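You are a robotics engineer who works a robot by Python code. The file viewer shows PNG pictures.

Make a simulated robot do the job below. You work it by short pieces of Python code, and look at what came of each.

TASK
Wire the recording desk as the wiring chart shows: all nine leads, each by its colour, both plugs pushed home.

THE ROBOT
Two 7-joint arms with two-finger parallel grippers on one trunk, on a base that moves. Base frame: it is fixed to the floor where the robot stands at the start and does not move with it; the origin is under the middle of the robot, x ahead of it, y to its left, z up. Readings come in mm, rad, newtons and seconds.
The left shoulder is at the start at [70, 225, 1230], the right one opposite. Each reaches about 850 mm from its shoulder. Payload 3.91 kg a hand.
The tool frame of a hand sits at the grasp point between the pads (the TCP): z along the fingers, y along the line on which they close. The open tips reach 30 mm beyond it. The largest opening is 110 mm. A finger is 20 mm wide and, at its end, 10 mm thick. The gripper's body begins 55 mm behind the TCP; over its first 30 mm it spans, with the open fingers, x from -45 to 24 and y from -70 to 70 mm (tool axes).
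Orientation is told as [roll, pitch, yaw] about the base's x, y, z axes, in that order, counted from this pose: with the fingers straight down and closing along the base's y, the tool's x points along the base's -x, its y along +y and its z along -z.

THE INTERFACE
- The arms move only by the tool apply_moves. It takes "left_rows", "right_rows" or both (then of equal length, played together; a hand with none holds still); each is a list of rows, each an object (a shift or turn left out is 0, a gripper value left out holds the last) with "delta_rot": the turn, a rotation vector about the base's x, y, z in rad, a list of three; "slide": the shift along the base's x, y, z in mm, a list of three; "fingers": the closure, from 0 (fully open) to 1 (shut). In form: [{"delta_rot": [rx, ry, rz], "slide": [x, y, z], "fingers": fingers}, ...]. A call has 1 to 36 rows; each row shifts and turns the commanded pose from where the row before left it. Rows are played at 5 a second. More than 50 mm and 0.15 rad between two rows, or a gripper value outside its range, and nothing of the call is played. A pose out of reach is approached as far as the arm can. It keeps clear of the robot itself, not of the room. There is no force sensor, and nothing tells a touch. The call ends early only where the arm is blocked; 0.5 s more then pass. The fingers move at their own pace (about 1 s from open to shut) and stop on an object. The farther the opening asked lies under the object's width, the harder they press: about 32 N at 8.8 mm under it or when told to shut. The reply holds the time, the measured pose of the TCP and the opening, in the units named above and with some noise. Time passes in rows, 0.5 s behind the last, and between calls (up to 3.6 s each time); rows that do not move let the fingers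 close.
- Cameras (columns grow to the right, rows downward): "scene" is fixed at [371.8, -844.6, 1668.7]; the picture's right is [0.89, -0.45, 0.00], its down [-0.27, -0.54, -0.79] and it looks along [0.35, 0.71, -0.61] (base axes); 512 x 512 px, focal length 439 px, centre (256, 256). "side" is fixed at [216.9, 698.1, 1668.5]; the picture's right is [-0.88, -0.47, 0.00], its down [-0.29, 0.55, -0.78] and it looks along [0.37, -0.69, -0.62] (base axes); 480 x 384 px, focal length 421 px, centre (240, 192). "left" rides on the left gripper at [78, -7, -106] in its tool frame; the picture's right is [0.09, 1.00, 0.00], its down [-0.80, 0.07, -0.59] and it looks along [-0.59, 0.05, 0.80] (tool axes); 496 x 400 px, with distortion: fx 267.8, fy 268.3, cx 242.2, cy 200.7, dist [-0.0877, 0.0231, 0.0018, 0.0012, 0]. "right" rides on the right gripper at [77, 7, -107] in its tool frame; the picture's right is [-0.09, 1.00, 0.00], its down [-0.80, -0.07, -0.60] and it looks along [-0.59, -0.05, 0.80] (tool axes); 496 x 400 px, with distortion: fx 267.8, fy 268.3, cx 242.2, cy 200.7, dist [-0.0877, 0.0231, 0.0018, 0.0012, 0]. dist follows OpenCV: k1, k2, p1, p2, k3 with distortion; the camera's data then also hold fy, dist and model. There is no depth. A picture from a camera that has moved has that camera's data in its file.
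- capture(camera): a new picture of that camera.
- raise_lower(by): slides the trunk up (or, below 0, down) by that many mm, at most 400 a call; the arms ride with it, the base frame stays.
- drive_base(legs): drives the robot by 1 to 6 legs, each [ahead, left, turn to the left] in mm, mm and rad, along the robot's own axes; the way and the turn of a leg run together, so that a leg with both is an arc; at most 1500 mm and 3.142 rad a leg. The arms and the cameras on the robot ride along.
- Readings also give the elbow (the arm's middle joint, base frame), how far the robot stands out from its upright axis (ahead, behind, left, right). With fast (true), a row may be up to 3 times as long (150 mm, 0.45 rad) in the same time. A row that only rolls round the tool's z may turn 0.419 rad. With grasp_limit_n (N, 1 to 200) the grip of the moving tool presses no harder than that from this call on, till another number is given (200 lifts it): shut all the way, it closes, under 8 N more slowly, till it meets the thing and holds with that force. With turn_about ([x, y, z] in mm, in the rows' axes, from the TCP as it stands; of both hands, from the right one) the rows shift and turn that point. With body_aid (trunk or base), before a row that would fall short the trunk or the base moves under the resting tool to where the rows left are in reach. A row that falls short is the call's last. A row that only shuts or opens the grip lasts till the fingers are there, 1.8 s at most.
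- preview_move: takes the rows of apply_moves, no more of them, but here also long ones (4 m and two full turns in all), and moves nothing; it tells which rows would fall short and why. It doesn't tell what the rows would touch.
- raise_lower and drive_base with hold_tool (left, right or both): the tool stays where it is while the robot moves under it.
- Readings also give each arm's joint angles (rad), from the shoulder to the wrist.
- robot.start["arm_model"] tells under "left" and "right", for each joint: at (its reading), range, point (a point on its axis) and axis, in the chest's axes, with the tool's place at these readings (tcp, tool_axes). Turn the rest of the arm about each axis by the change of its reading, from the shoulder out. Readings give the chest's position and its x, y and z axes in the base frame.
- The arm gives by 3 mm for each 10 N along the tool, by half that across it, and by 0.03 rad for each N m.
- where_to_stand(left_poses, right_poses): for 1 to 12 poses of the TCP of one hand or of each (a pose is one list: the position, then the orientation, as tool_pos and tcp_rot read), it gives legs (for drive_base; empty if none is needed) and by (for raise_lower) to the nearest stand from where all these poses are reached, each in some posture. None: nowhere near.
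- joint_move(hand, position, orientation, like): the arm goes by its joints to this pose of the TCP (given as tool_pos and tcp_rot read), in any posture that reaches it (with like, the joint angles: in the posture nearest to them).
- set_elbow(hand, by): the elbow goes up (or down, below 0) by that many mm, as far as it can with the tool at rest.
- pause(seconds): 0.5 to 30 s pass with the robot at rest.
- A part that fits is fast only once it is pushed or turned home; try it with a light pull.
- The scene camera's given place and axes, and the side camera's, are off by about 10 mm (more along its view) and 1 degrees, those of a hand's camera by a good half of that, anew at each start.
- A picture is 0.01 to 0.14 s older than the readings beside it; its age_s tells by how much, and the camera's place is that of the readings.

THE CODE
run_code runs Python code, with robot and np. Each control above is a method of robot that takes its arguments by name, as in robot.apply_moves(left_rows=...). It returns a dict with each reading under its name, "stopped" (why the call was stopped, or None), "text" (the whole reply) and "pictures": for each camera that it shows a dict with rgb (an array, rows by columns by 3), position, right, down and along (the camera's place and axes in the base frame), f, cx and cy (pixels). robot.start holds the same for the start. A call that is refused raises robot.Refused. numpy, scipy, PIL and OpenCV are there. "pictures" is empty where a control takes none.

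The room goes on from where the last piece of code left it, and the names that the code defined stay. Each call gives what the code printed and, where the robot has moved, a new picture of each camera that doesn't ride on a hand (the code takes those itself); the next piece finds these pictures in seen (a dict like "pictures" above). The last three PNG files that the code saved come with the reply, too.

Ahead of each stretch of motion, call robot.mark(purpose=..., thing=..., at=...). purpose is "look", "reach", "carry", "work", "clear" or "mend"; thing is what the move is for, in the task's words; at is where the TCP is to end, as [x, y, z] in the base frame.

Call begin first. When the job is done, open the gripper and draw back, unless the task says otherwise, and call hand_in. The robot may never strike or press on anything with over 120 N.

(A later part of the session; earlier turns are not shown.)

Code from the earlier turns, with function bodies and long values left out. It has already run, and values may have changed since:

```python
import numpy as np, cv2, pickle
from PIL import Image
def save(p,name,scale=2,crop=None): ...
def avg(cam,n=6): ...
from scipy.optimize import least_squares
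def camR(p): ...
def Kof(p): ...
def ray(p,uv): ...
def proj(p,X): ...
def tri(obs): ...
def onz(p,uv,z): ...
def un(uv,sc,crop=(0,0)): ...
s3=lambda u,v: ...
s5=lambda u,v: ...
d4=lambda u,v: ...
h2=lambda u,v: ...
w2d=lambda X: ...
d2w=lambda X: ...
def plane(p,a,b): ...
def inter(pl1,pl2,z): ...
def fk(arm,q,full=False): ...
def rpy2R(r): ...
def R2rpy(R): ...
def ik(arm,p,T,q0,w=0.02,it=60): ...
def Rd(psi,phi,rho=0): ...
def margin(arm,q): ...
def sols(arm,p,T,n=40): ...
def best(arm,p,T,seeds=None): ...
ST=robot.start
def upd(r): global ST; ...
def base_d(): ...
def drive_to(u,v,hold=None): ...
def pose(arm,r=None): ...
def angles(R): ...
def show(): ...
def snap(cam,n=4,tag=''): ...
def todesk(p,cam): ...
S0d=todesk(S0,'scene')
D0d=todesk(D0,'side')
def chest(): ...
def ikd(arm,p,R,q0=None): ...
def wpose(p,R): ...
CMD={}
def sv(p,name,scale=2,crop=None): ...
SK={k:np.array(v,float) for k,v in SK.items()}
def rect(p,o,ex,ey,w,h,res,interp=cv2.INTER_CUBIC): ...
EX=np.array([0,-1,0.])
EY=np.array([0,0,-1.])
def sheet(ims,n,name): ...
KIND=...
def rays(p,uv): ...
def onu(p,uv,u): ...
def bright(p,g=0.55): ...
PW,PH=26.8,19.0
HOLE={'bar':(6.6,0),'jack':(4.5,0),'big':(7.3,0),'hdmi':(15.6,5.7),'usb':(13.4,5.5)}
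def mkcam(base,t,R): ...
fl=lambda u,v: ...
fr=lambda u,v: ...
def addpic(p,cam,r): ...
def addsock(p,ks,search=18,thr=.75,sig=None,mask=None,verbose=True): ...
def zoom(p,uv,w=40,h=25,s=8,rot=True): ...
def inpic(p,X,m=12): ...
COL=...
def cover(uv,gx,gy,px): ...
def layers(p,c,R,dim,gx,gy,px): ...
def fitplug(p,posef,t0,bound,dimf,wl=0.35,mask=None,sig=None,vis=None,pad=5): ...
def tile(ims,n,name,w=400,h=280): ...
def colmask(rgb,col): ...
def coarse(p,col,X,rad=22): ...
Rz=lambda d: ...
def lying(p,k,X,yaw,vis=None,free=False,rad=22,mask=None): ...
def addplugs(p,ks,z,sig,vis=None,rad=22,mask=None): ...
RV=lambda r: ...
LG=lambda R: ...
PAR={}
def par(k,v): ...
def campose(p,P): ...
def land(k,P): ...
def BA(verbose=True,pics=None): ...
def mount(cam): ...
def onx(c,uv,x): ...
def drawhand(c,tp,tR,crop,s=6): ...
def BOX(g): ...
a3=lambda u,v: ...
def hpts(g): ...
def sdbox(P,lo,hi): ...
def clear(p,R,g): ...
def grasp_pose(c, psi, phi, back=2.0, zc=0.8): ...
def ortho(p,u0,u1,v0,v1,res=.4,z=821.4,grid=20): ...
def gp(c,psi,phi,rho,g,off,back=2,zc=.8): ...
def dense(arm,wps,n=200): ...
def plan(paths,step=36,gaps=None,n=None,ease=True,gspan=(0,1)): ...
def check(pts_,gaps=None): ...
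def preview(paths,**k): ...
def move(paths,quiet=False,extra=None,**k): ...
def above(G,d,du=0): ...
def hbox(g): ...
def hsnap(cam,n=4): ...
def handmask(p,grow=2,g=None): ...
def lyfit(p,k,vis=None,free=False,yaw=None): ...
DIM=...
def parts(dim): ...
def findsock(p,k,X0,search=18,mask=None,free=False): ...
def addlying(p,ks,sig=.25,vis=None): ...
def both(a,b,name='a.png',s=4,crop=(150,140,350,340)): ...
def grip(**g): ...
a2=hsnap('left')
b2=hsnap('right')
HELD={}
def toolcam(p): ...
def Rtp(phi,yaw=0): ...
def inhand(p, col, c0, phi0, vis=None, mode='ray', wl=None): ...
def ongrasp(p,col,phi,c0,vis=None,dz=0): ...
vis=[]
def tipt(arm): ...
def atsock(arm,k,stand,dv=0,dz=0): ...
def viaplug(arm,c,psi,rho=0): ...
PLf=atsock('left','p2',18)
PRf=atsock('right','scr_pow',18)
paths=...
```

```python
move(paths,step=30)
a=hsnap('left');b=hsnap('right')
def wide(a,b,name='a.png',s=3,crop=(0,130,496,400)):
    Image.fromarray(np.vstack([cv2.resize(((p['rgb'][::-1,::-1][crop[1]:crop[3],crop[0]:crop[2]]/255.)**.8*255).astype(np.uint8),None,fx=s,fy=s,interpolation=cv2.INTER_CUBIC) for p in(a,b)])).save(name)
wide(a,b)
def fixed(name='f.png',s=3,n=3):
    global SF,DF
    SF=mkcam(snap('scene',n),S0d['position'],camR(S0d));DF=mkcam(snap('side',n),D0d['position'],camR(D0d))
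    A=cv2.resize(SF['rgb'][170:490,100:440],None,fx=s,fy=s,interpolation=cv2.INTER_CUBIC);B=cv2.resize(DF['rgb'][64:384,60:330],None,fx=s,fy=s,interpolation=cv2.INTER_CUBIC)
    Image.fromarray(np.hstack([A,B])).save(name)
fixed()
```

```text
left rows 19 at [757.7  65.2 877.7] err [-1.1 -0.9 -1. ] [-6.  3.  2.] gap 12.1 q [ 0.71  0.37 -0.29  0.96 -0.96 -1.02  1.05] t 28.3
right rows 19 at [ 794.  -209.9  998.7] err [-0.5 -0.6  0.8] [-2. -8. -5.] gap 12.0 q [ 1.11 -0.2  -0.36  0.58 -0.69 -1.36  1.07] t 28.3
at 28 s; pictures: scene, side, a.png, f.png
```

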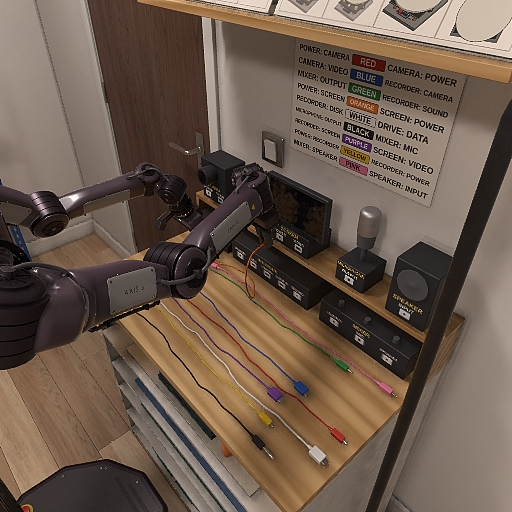

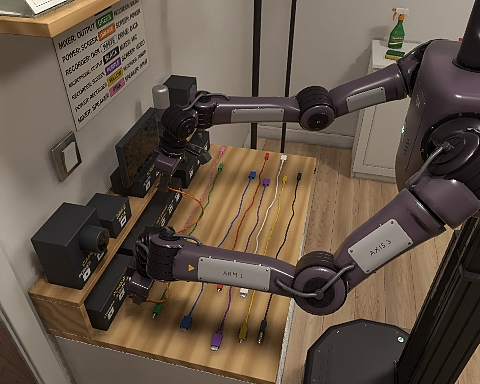

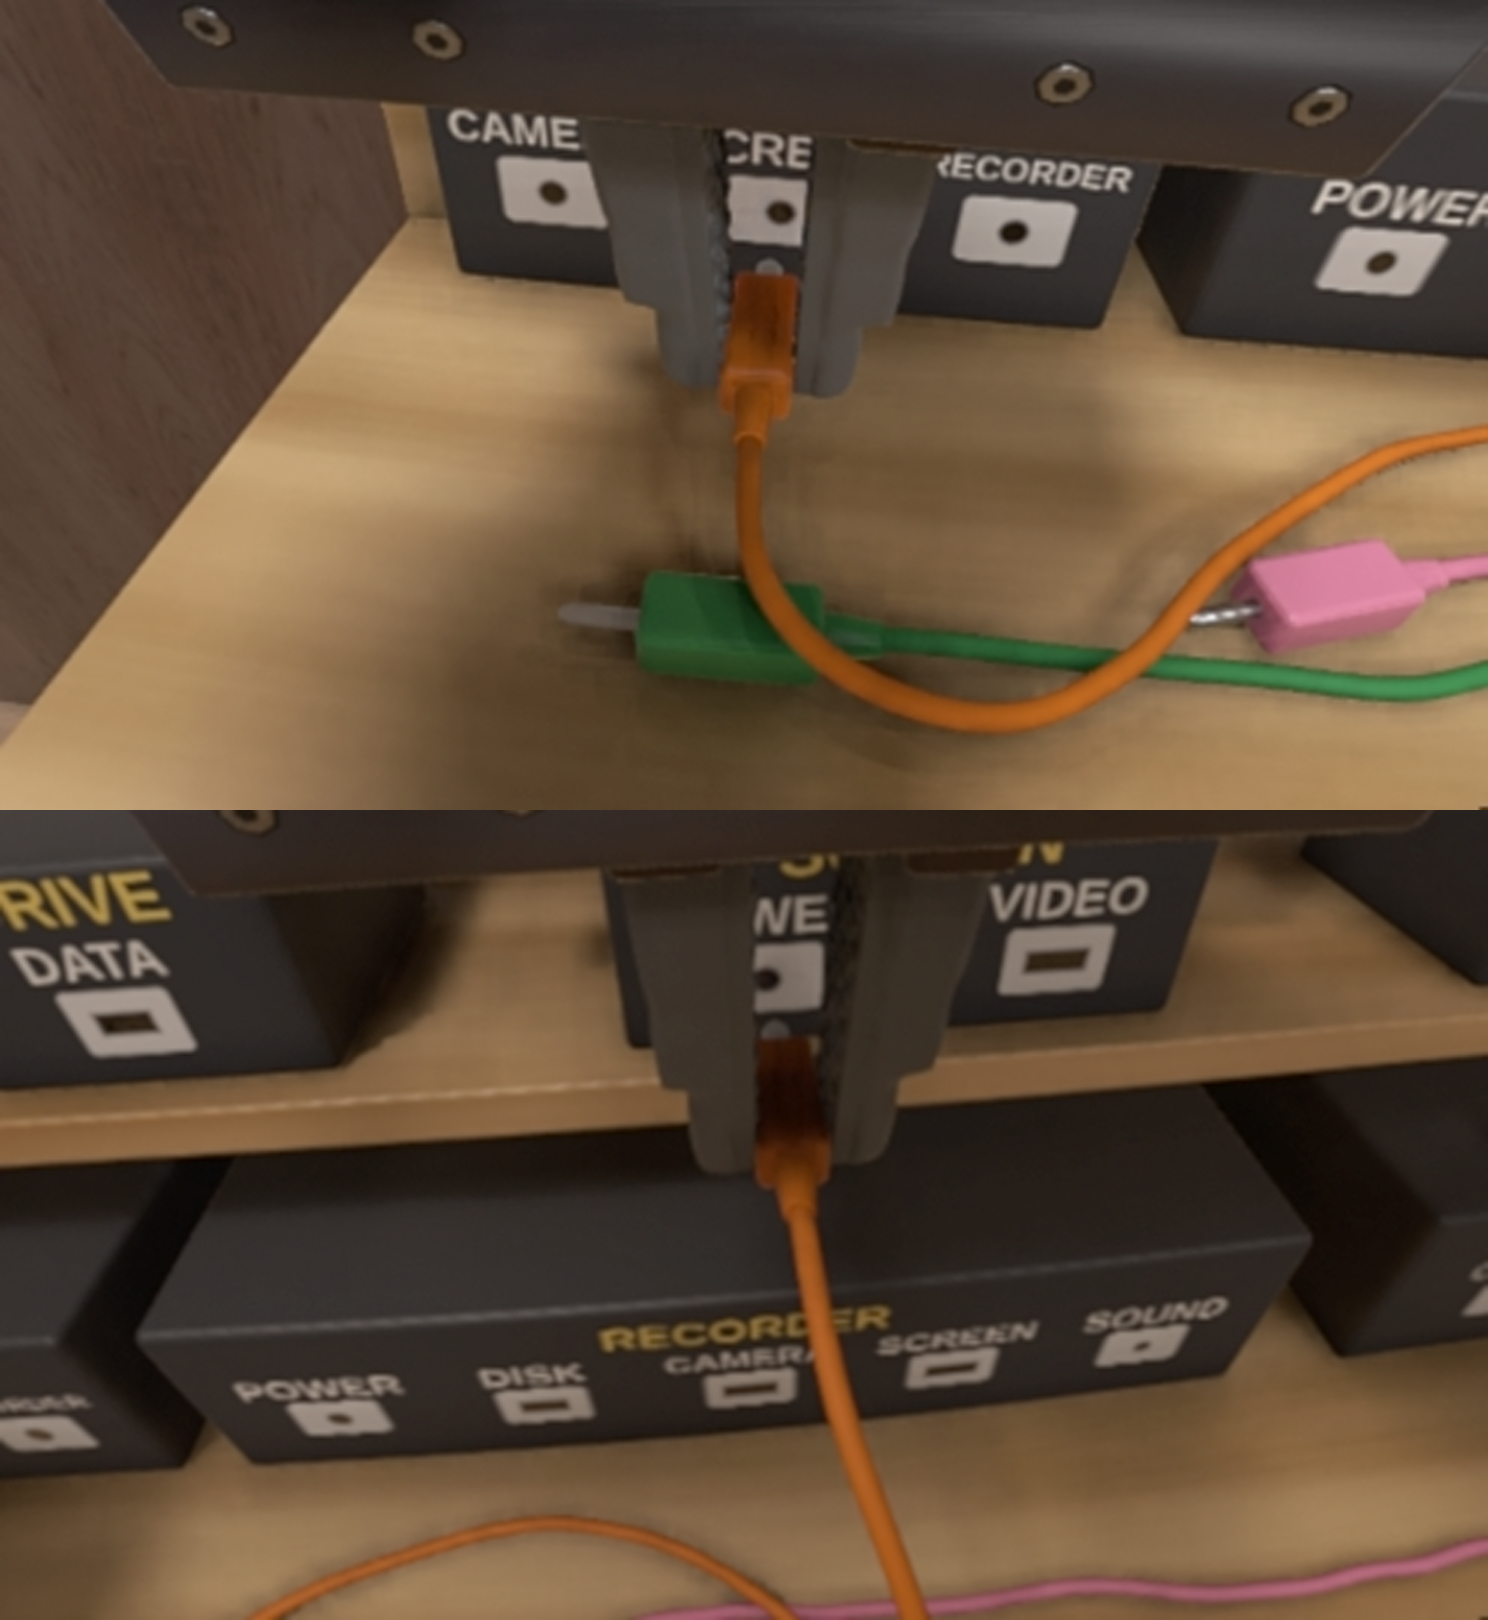

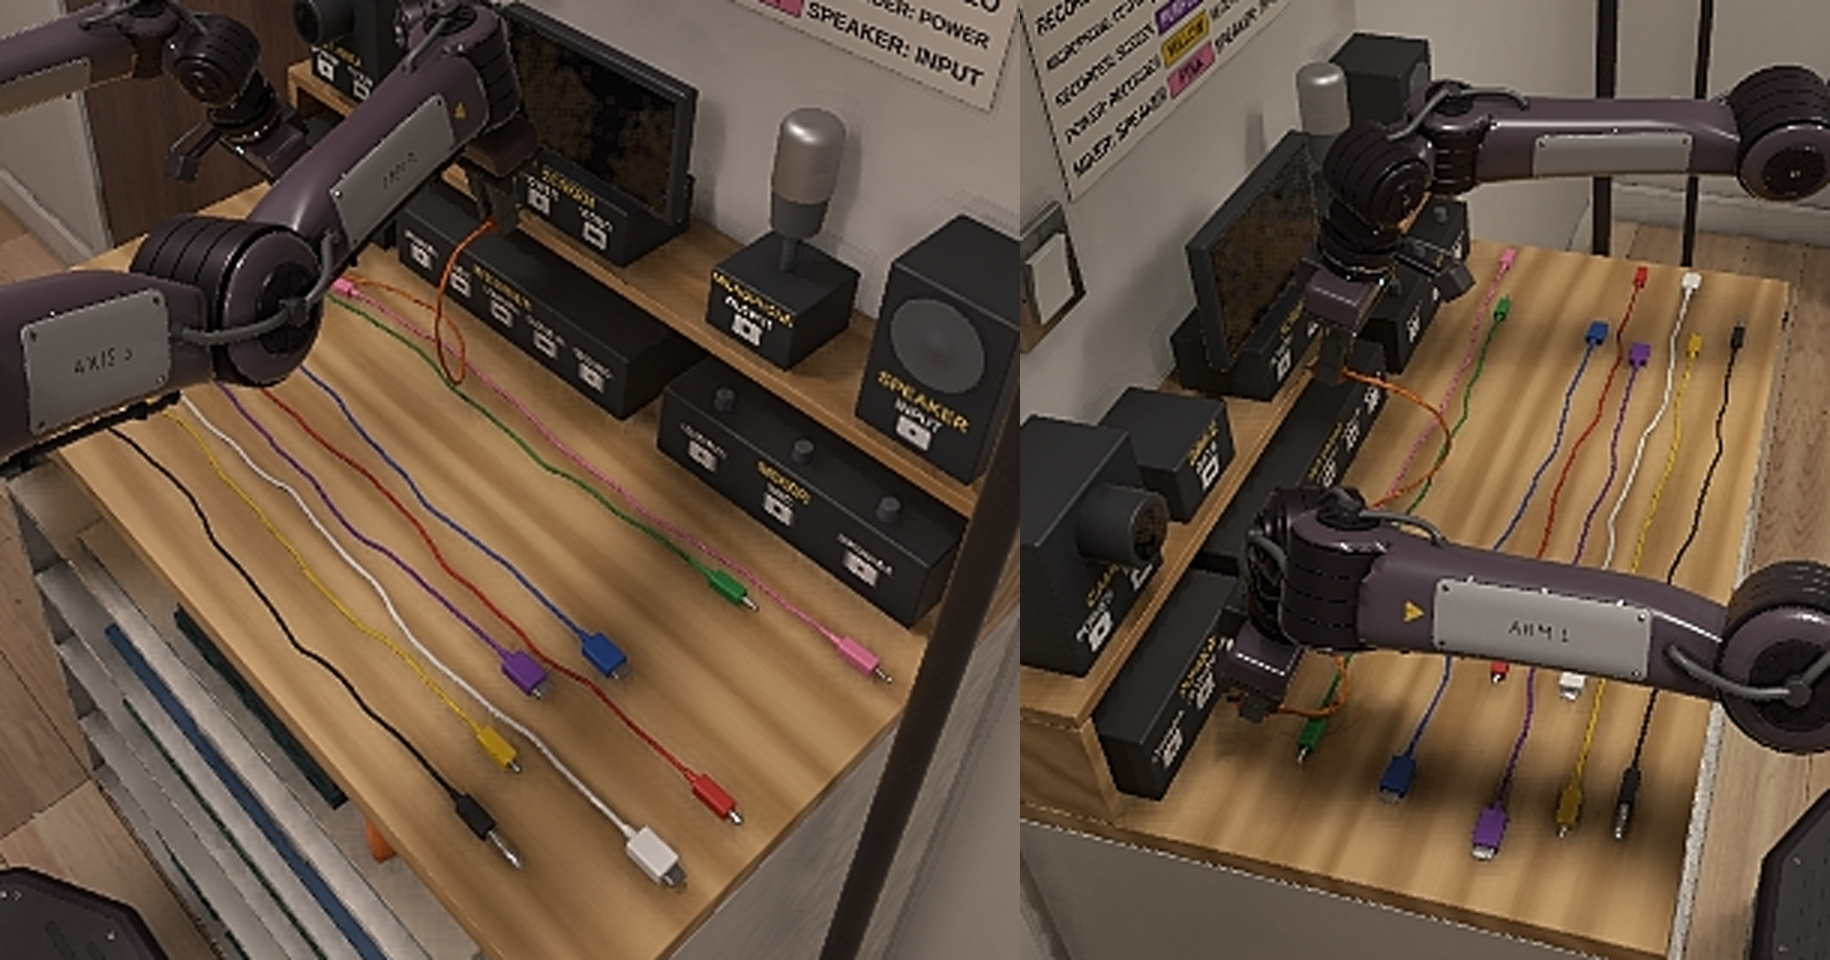

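```python
def satmask(p,held=None):
    rgb=p['rgb'].astype(int);hsv=cv2.cvtColor(p['rgb'],cv2.COLOR_RGB2HSV)
    m=((hsv[...,1]>120)&(hsv[...,2]>85)).astype(np.uint8)
    m=cv2.morphologyEx(m,cv2.MORPH_OPEN,np.ones((2,2),np.uint8))
    h=HELD.get(p['cam'])
    if h:
        pin,boot,cab,faces=parts(DIM[COL[h['col']]]);R=Rtp(h['phi'],h['yaw']);c=toolcam(p)
        for P in(pin,boot,np.vstack([f[0] for f in faces])): cv2.fillConvexPoly(m,cv2.convexHull(proj(c,P@R.T+h['c']).round().astype(np.int32)),1)
    return cv2.dilate(m,np.ones((5,5),np.uint8))==0
def socks(p,vis=None,verbose=True,skip=(),rmax=13):
    m=handmask(p)&satmask(p);out=[]
    for k in SK:
        if k in skip or k in DONE or not inpic(p,SK[k],6): continue
        uv=proj(p,SK[k])[0].round().astype(int)
        e=p['position']-SK[k]
        if -e[0]/np.linalg.norm(e)<.3: continue
        o=findsock(p,k,SK[k],0,m)
        if o is None or o['vis']<.2: continue
        ok=o['rms']<rmax and np.abs(o['t'][:2]).max()<3.3 and (o['vis']>.6 or m[uv[1],uv[0]])
        if ok: p['obs'][k]=(o['uv'],.15/min(1,o['vis']+.1))
        out.append('%s(%.1f,%.1f r%.0f v%.1f%s)'%(k,*(o['X']-SK[k])[1:],o['rms'],o['vis'],'' if ok else ' REJ'))
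    if verbose: print(p['cam'],' '.join(out))
DONE=set()
def tiperr(p,k):
    arm=p['cam'];t=p['vp']+p['vR']@tipt(arm);h=HELD[arm];ax=p['vR']@Rtp(h['phi'],h['yaw'])[:,0]
    return t-SK[k],np.degrees([np.arctan2(ax[1],ax[0]),np.arcsin(ax[2])])
def overlay(p,k,s=8,w=45,h=55):
    arm=p['cam'];c=toolcam(p);H=HELD[arm];uv=proj(c,tipt(arm))[0];x0,y0=int(uv[0]-w),int(uv[1]-h-15)
    im=cv2.resize(((p['rgb'][y0:y0+2*h,x0:x0+2*w]/255.)**.75*255).astype(np.uint8),None,fx=s,fy=s,interpolation=cv2.INTER_CUBIC)
    T=lambda u:((u-[x0,y0]+.5)*s-.5).round().astype(np.int32)
    pin,boot,cab,faces=parts(DIM[COL[H['col']]]);R=Rtp(H['phi'],H['yaw']);e=R.T@(c['position']-H['c'])
    for P in [pin,boot]+[P for P,n in faces if (e-P.mean(0))@n>0]: cv2.polylines(im,[cv2.convexHull(T(proj(c,P@R.T+H['c'])))],True,(0,255,255),1)
    X=SK[k];a_,b_=HOLE[KIND[k]];an=np.linspace(0,2*np.pi,20)
    hole=[X+EX*np.cos(t)*a_/2+EY*np.sin(t)*a_/2 for t in an] if b_==0 else [X+EX*i*a_/2+EY*j*b_/2 for i,j in((-1,-1),(1,-1),(1,1),(-1,1))]
    for P in(hole,[X+EX*i*PW/2+EY*j*PH/2 for i,j in((-1,-1),(1,-1),(1,1),(-1,1))]): cv2.polylines(im,[T(proj(p,P))],True,(255,0,0),1)
    return im[::-1,::-1].copy()
for p in(a,b): socks(p)
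BA(1)
for p,k in((a,'p2'),(b,'scr_pow')):
    h=HELD[p['cam']];print(p['cam'],'slip',inhand(p,'orange',h['c'],h['phi'],None,'ray')[1:],'tip',tiperr(p,k),'vis-cmd',p['vp']-p['cmd'][0])
Image.fromarray(np.hstack([overlay(a,'p2'),overlay(b,'scr_pow')])).save('a.png')
```

```text
left p1(-0.2,-0.2 r6 v0.8) p2(-0.3,-0.2 r5 v0.4) p3(-0.5,-0.0 r7 v1.0) r1(-0.9,0.1 r8 v1.0)
right drive(-0.7,-0.3 r5 v1.0) scr_pow(-0.9,-0.1 r3 v0.3 REJ) scr_vid(-0.4,-0.1 r5 v1.0) p3(-1.5,0.3 r5 v1.0) r1(-1.4,0.4 r7 v1.0) r2(-1.3,0.3 r7 v1.0) r3(-1.1,0.3 r7 v1.0) r4(-1.0,0.2 r6 v1.0) r5(-0.7,0.4 r6 v1.0)
it 5 cost 178 n 432
m_left [-8.44  1.71 -2.59  8.75 -3.84 -5.93] [0.21 0.14 0.6  0.94 1.38 0.93]
m_right [-3.43  4.14  4.61 -1.81 -7.23 -6.55] [0.19 0.19 0.6  0.8  1.18 0.88]
c_scene [  3.94   4.45 -12.74   1.07  -2.3   -2.37] [1.79 1.14 1.93 1.11 1.84 0.96]
c_side [ 1.45  3.87  1.13 -7.27  4.55  6.06] [2.35 1.07 2.44 1.46 2.43 1.  ]
zp [826.59] [0.65]
line [813.99 848.88 850.27 970.38  -1.  ] [0.28 0.35 0.64 0.63 0.69]
grip [  9.14  27.89  22.27 -64.21  25.49  46.43] [0.13 0.66 0.67 0.82 0.34 0.62]
left slip (array([-0.828, -0.326,  4.061,  0.579]), np.float64(5.040878178322532)) tip (array([-18.925,   0.667,  -0.751]), array([-0.911, -0.087])) vis-cmd [-0.939  0.581 -0.689]
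right slip (array([ 0.541,  0.341, -2.98 , -0.034]), np.float64(5.0705808065588265)) tip (array([-18.486,   0.087,   0.476]), array([0.196, 0.401])) vis-cmd [-0.879  0.1    0.255]
at 28 s; pictures: a.png
```

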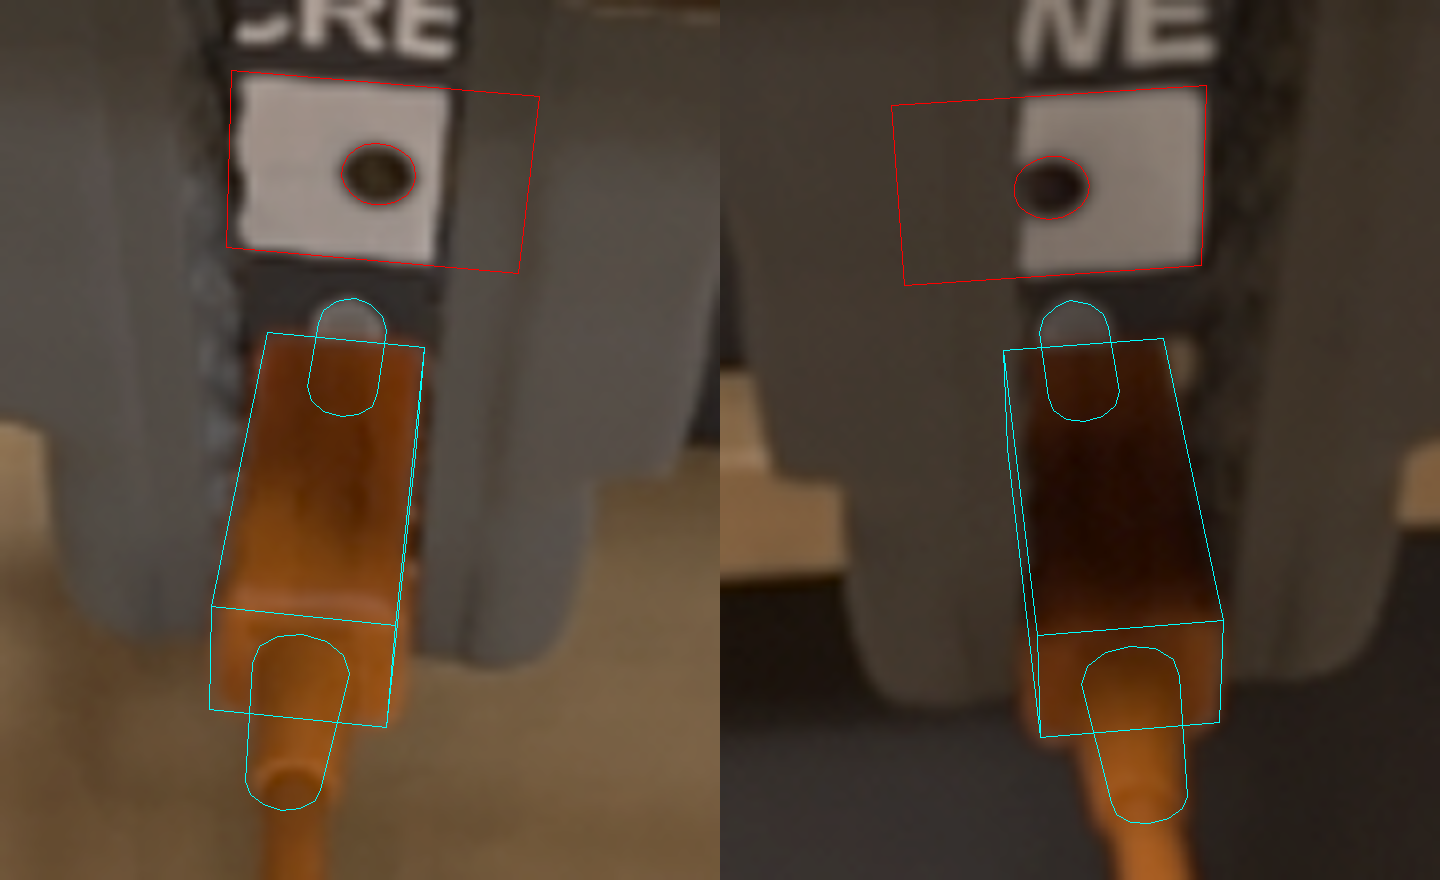

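```python
def nudge(d,n=None,step=10,quiet=True,extra=None):
    return move({a:[(CMD[a][0]+np.array(x,float),CMD[a][1])] for a,x in d.items()},n=n,step=step,quiet=quiet,extra=extra)
def locate(p,verbose=True):
    # pose of this picture alone against the fixed map
    ks=list(p['obs']);uv=np.array([p['obs'][k][0] for k in ks]).reshape(-1,2);sg=np.array([p['obs'][k][1] for k in ks])[:,None];X=np.array([land(k,PAR) for k in ks]).reshape(-1,3)
    t,Rm=mount(p['cam']);tp0=(p['tp']+p['cp'])/2;tR0=RV(LG(p['cR']@p['tR'].T)/2)@p['tR']
    def f(d):
        tp=tp0+d[:3];tR=RV(d[3:]/1000)@tR0;r=((proj(mkcam(p,tp+tR@t,tR@Rm),X)-uv)/sg).ravel() if ks else np.zeros(0)
        return np.r_[np.sign(r)*np.sqrt(8*(np.sqrt(1+r*r/4)-1)),d[:3]/.7,d[3:]/1.5]
    r=least_squares(f,np.zeros(6));d=r.x;tp=tp0+d[:3];tR=RV(d[3:]/1000)@tR0
    p['vp'],p['vR']=tp,tR;p['position']=tp+tR@t;p['right'],p['down'],p['along']=(tR@Rm).T
    C=np.linalg.inv(r.jac.T@r.jac)
    if verbose: print(p['cam'],'vis-cmd',(tp-p['cmd'][0]).round(1),(LG(tR@p['cmd'][1].T)*1000).round(0),'read-cmd',(tp0-p['cmd'][0]).round(1),'sd',np.sqrt(np.diag(C))[:3].round(2),'cost',round(2*r.cost,1),'n',len(ks))
def look(arm,k=None,skip=(),verbose=True):
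    p=hsnap(arm);socks(p,verbose=verbose,skip=skip);locate(p,verbose)
    if k: e,an=tiperr(p,k);p['err']=e;print(arm,k,'tip',e.round(2),'axis',an.round(1))
    return p
eL=tiperr(a,'p2')[0];eR=tiperr(b,'scr_pow')[0]+[0,-.25,0]
robot.mark(purpose='work',thing='orange lead',at=d2w(atsock('left','p2',-10)[0]).tolist())
nudge({'left':[-2,0,0]-eL,'right':[-2,0,0]-eR},n=2)
a=look('left','p2',['p2']);b=look('right','scr_pow',['scr_pow'])
Image.fromarray(np.hstack([overlay(a,'p2'),overlay(b,'scr_pow')])).save('a.png')
```

```text
left p1(0.3,-0.1 r8 v1.0) p3(0.1,0.1 r8 v1.0) r1(-0.1,0.2 r8 v1.0)
left vis-cmd [ 0.6 -0.4 -1.9] [ 2. -1.  0.] read-cmd [ 0.3 -0.2 -1.7] sd [0.14 0.11 0.12] cost 1.8 n 3
left p2 tip [-0.43 -0.81 -1.11] axis [-1.  0.]
right drive(-0.3,-0.8 r6 v1.0) scr_vid(-0.7,-0.9 r5 v1.0) r1(-0.2,-1.0 r8 v1.0) r2(-0.4,-1.2 r9 v1.0) r3(-0.5,-1.3 r8 v1.0) r4(-0.7,-1.3 r8 v1.0) r5(-0.9,-1.2 r8 v1.0)
right vis-cmd [-1.7 -1.5 -0. ] [-2. -5. -4.] read-cmd [-2.  -2.  -0.6] sd [0.12 0.13 0.09] cost 2.9 n 7
right scr_pow tip [-2.88 -1.38 -0.37] axis [0.2 0.3]
at 30 s; pictures: scene, side, a.png
```

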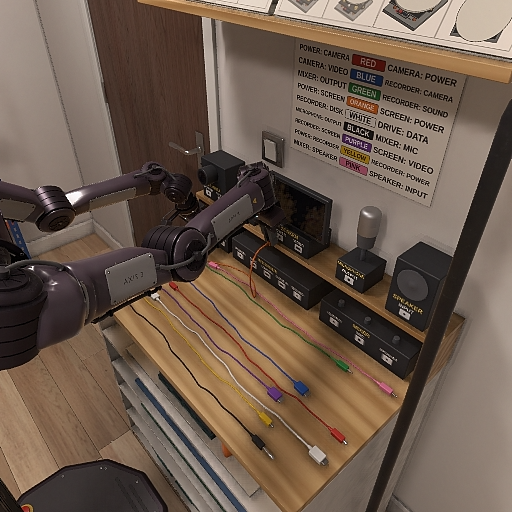

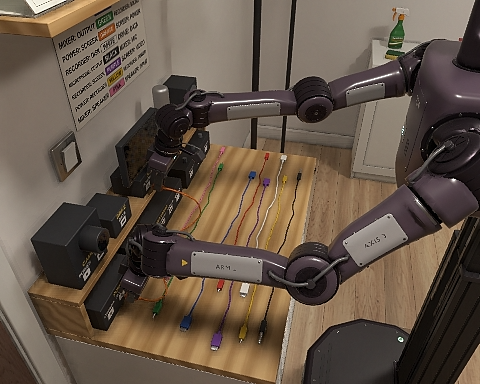

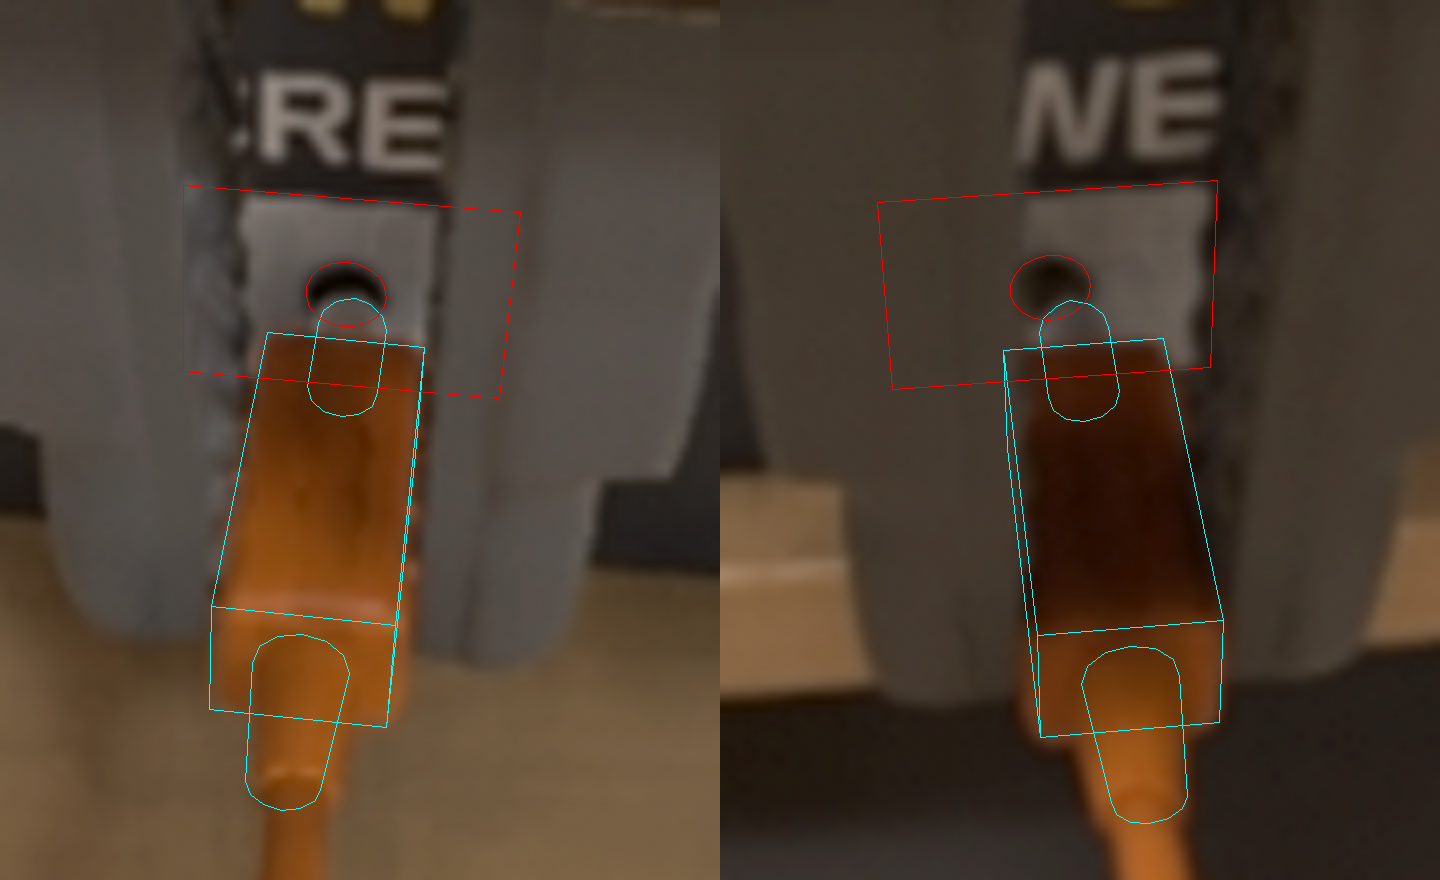

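```python
def seq(d,extra=None):
    # explicit rows of desk-frame shifts
    n=max(len(v) for v in d.values());rows={}
    for arm,v in d.items():
        v=[np.array(x,float) for x in v]+[np.zeros(3)]*(n-len(v));rows[arm+'_rows']=[{'slide':d2w(x).tolist()} for x in v];CMD[arm]=(CMD[arm][0]+np.sum(v,0),CMD[arm][1])
    return upd(robot.apply_moves(**rows,**(extra or {})))
eL=a['err'];eR=b['err']+[0,-.25,0]
seq({'left':[[0,-eL[1],-eL[2]],[2.5,0,0],[2.5,0,0]],'right':[[1.5,-eR[1],-eR[2]],[3,0,0],[3,0,0]]})
a=look('left','p2',['p2']);b=look('right','scr_pow',['scr_pow'])
Image.fromarray(np.hstack([overlay(a,'p2'),overlay(b,'scr_pow')])).save('a.png')
```

```text
left p1(0.1,1.0 r9 v1.0) p3(0.7,1.2 r9 v1.0) r1(1.1,1.3 r9 v1.0)
left vis-cmd [-1.3 -0.9 -2.1] [4. 3. 0.] read-cmd [-0.7 -0.5 -1.6] sd [0.13 0.11 0.12] cost 3.0 n 3
left p2 tip [ 2.57 -0.49 -0.39] axis [-1.  -0.2]
right drive(-0.8,0.1 r6 v1.0) scr_vid(-0.2,0.2 r6 v1.0) r1(-1.1,1.0 r7 v1.0) r2(-0.9,1.0 r7 v1.0) r3(-0.5,1.0 r8 v1.0) r4(-0.3,0.9 r6 v1.0) r5(0.1,1.1 r6 v1.0)
right vis-cmd [-2.3 -1.4 -0.4] [-6.  2. -8.] read-cmd [-2.  -1.8 -0.5] sd [0.11 0.13 0.08] cost 2.5 n 7
right scr_pow tip [ 3.78  0.08 -0.56] axis [-0.1 -0.1]
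at 31 s; pictures: scene, side, a.png
```

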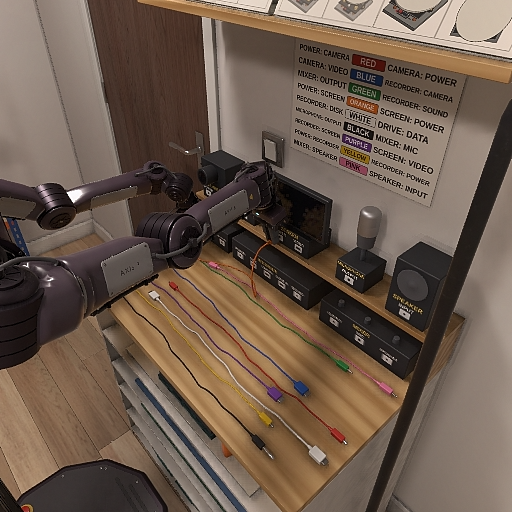

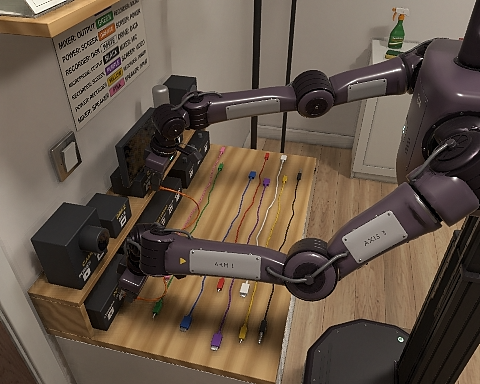

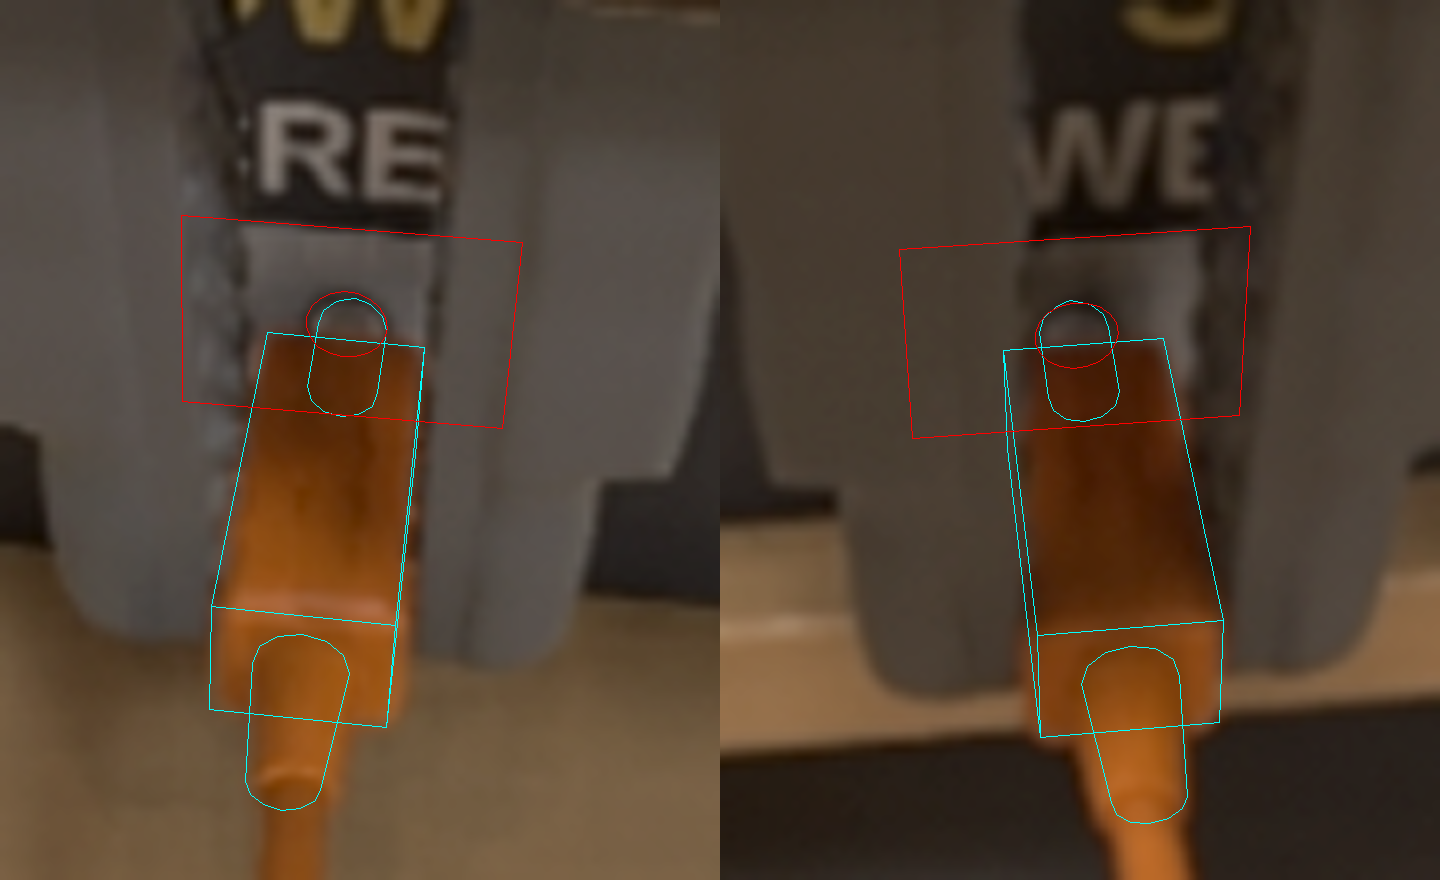

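```python
seq({'left':[[3,.1,.1]]*3,'right':[[2.7,0,.1]]*3})
a=look('left','p2',['p2']);b=look('right','scr_pow',['scr_pow'])
Image.fromarray(np.hstack([overlay(a,'p2'),overlay(b,'scr_pow')])).save('a.png')
```

```text
left p1(0.8,-0.1 r9 v1.0) p3(1.0,-0.1 r9 v1.0) r1(1.2,-0.1 r8 v1.0)
left vis-cmd [-2.9 -1.1 -2. ] [ 4. 12. -1.] read-cmd [-2.6 -0.2 -2.4] sd [0.13 0.1  0.11] cost 2.3 n 3
left p2 tip [ 9.75 -0.45 -0.34] axis [-1.1 -0.7]
right drive(-0.2,-0.6 r6 v1.0) scr_vid(0.2,-0.9 r6 v1.0) r1(-0.2,-0.1 r7 v1.0) r2(0.0,-0.4 r8 v1.0) r3(0.2,-0.4 r8 v1.0) r4(0.3,-0.6 r8 v1.0) r5(0.5,-0.5 r7 v1.0)
right vis-cmd [-5.5 -1.4 -0.5] [-7.  9. -9.] read-cmd [-5.3 -1.3 -1.4] sd [0.1  0.13 0.08] cost 3.4 n 7
right scr_pow tip [ 8.57 -0.02 -0.6 ] axis [-0.1 -0.5]
at 32 s; pictures: scene, side, a.png
```

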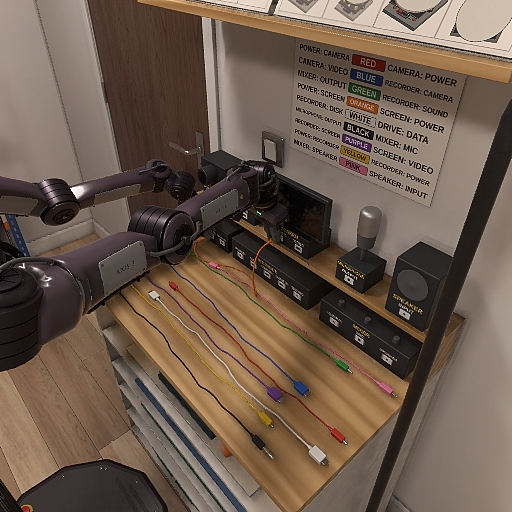

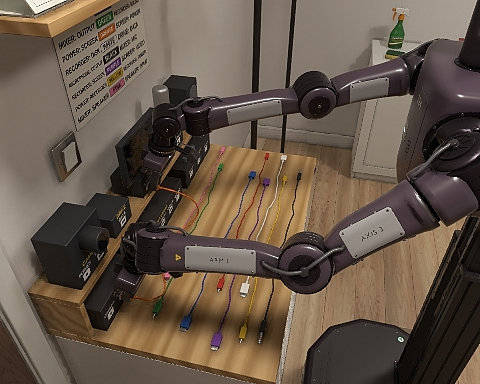

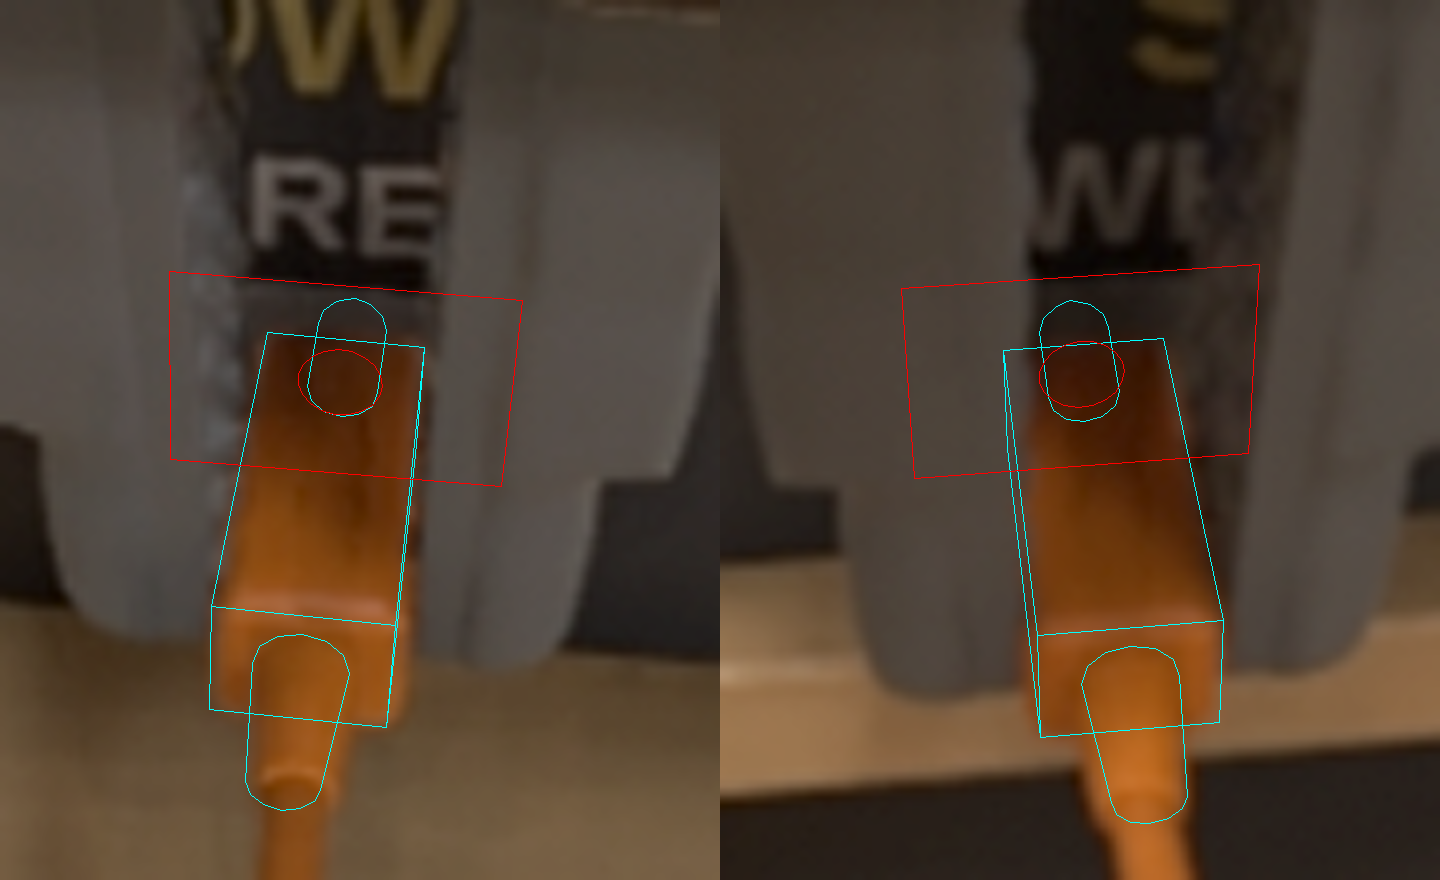

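```python
seq({'left':[[2.5,0,0]],'right':[[3,0,0]]})
a=look('left','p2',['p2']);b=look('right','scr_pow',['scr_pow'])
Image.fromarray(np.hstack([overlay(a,'p2'),overlay(b,'scr_pow')])).save('a.png')
```

```text
left p1(-0.1,-0.3 r10 v1.0) p3(0.1,-0.3 r9 v1.0) r1(-0.0,-0.3 r8 v1.0)
left vis-cmd [-5.1 -1.  -1.9] [ 4. 19. -4.] read-cmd [-4.9 -1.  -2.3] sd [0.13 0.1  0.12] cost 1.1 n 3
left p2 tip [ 9.89 -0.44 -0.45] axis [-1.2 -1.1]
right drive(1.2,-0.3 r6 v1.0) scr_vid(1.0,-0.2 r6 v1.0) r1(1.4,-0.9 r9 v1.0) r2(1.0,-0.7 r7 v1.0) r3(0.9,-0.4 r8 v1.0) r4(0.9,-0.2 r7 v1.0) r5(1.2,0.2 r5 v1.0)
right vis-cmd [-8.5 -1.6 -0.6] [-5.  5. -7.] read-cmd [-8.5 -0.8 -0.7] sd [0.11 0.13 0.08] cost 4.6 n 7
right scr_pow tip [ 8.66 -0.04 -0.58] axis [ 0.  -0.3]
at 33 s; pictures: scene, side, a.png
```

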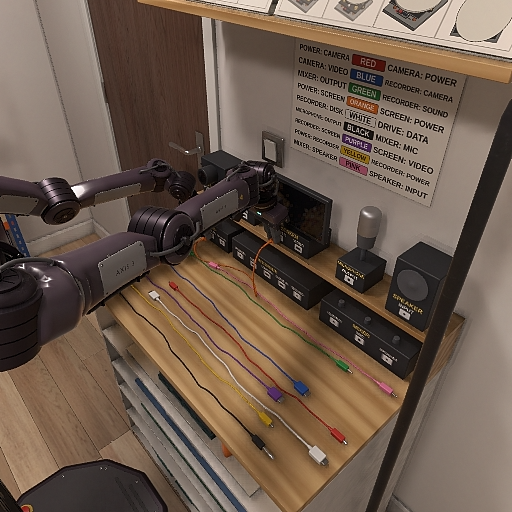

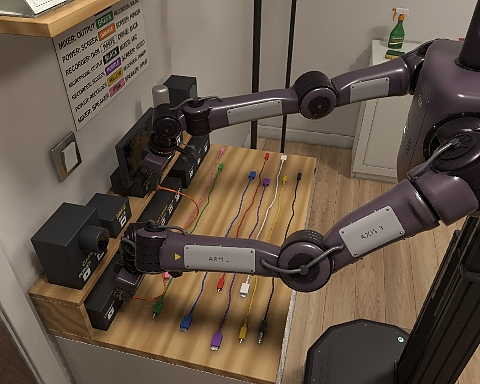

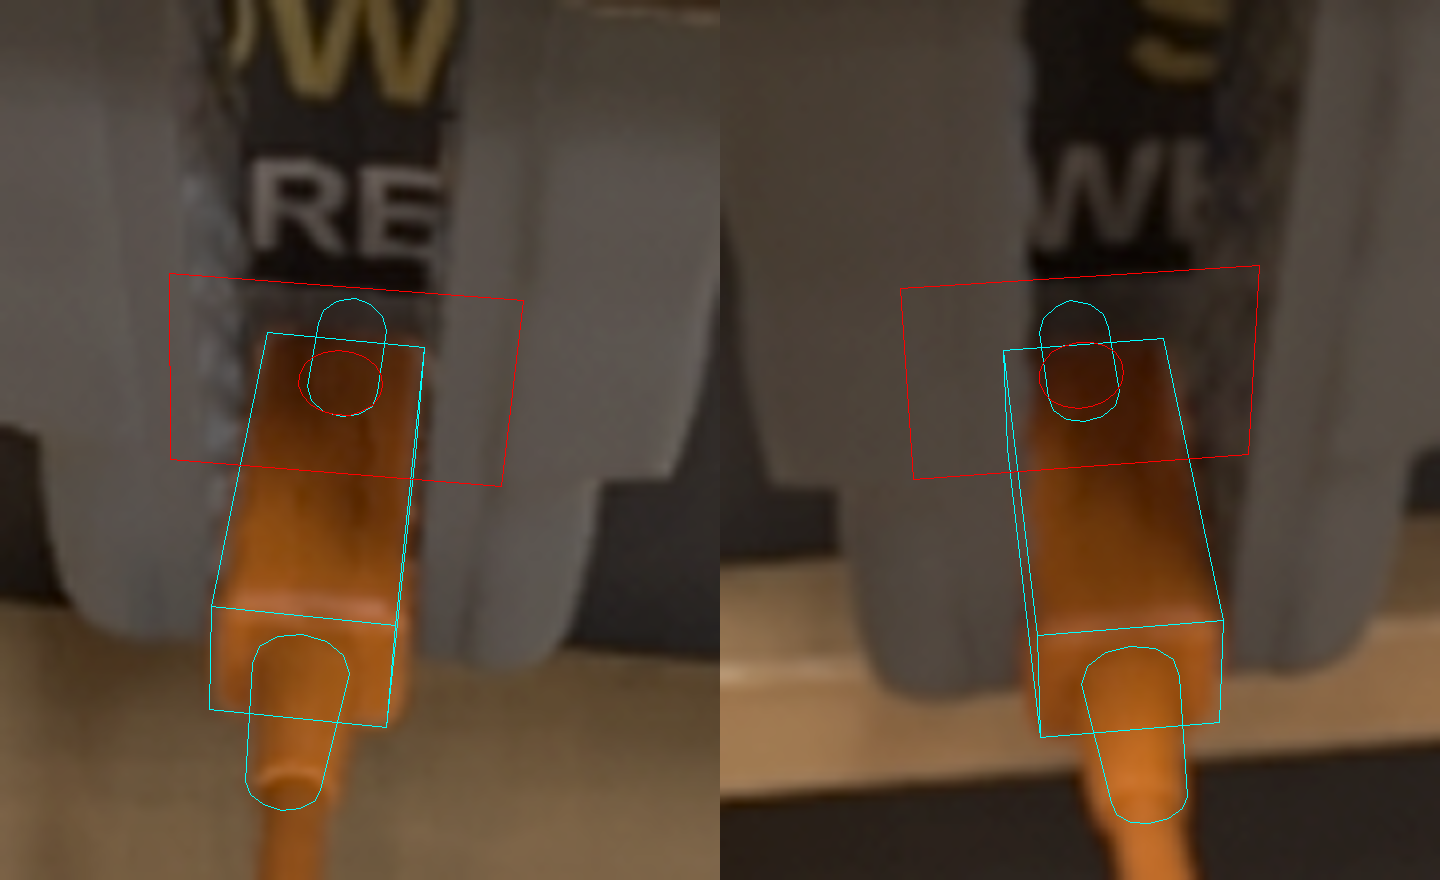

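```python
print(ST['text']);show()
print(clear(b['vp'],b['vR'],12))
a=hsnap('left',16);b=hsnap('right',16)
def enh(p,s=12,w=28,h=38,g=.5):
    uv=proj(toolcam(p),HELD[p['cam']]['c'])[0];x0,y0=int(uv[0]-w),int(uv[1]-h+8)
    im=(p['rgb'][y0:y0+2*h,x0:x0+2*w]/255.*2).clip(0,1)**g
    return cv2.resize((im*255).astype(np.uint8),None,fx=s,fy=s,interpolation=cv2.INTER_CUBIC)[::-1,::-1].copy()
Image.fromarray(np.hstack([enh(a),enh(b)])).save('a.png')
```

```text
time: 32.5
left_tool_pos: [744.6, 263.5, 878.0]
left_tcp_rot: [0.004, -0.33, 0.252]
left_finger_gap: 12.0
left_joint angles: [0.873, 0.326, -0.372, 0.707, -0.869, -0.958, 0.946]
left_elbow: [351.9, 198.5, 1120.5]
right_tool_pos: [847.5, 6.5, 997.6]
right_tcp_rot: [-0.004, -0.273, 0.254]
right_finger_gap: 12.0
right_joint angles: [1.281, -0.337, -0.215, 0.199, -0.007, -1.241, 0.401]
right_elbow: [503.4, -214.9, 1229.1]
right hand out of reach, approached as far as the arm can: row 1 (row 1: the arm is stretched; short by 5.0 mm and 0.0 rad)
left joints allow a turn about the tool's z of: [5.411, -5.585]
right joints allow a turn about the tool's z of: [0.175, -3.491]
trunk travel left (down, up): [-785.0, 155.0]
robot x, y, heading: [142.4, -184.5, 0.248]
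stands out: [761.0, 265.0, 393.0, 295.0]
chest position: [142.0, -180.4, 1290.4]
chest axes: [[0.9688, 0.2479, -0.0025], [-0.2479, 0.9688, -0.0004], [0.0023, 0.001, 1.0]]
left [787.1  65.9 878. ] [-0.19 18.91  0.22] gap 12.0 q [ 0.87  0.33 -0.37  0.71 -0.87 -0.96  0.95] elb [ 391.  103. 1120.]
right [ 821.4 -208.8  997.6] [-0.21 15.64 -0.22] gap 12.0 q [ 1.28 -0.34 -0.22  0.2  -0.01 -1.24  0.4 ] elb [ 432. -336. 1229.]
t 32.5 chest [  92. -211. 1290.]
{'fing': (np.float64(11.0), 'scrbase'), 'body': (np.float64(12.7), 'screen'), 'tipz': np.float64(144.5), 'bodyz': np.float64(221.3)}
at 33 s; pictures: a.png
```

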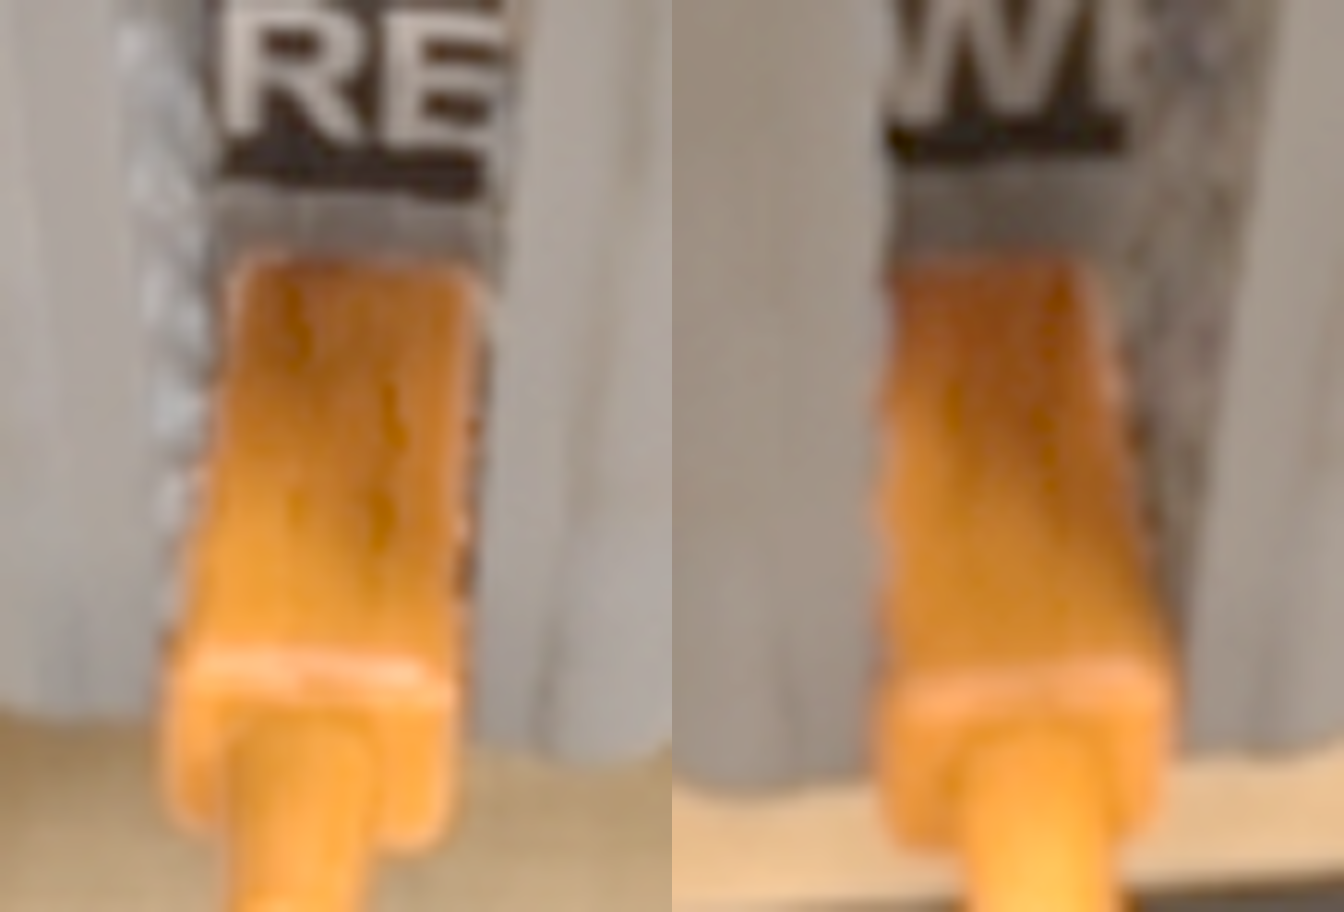

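```python
def upd(r):
    global ST
    ST=r
    if r.get('stopped'): print('STOPPED',r['stopped'])
    known=('time','left_','right_','trunk travel','robot x','stands out','chest ')
    for l in r['text'].split('\n'):
        if not l.startswith(known): print('!!',l)
    return r
for d in(0,1,3,-3): print(d,robot.preview_move(right_rows=[{'slide':d2w([d,0,0]).tolist()}])['text'])
seq({'left':[[-3,0,0],[-3.1,0,0]]})
a=look('left','p2',['p2'])
```

```text
0 every row is in reach
1 every row is in reach
3 every row is in reach
-3 every row is in reach
!! left joints allow a turn about the tool's z of: [5.411, -5.585]
left p1(-0.1,-0.4 r10 v1.0) p3(0.1,-0.6 r9 v1.0) r1(0.1,-0.6 r8 v1.0)
left vis-cmd [ 0.6 -1.1 -2.3] [ 5.  6. -1.] read-cmd [ 0.7 -1.1 -2.9] sd [0.13 0.1  0.11] cost 1.7 n 3
left p2 tip [ 9.8  -0.44 -0.32] axis [-1.  -0.3]
at 33 s; pictures: scene, side
```

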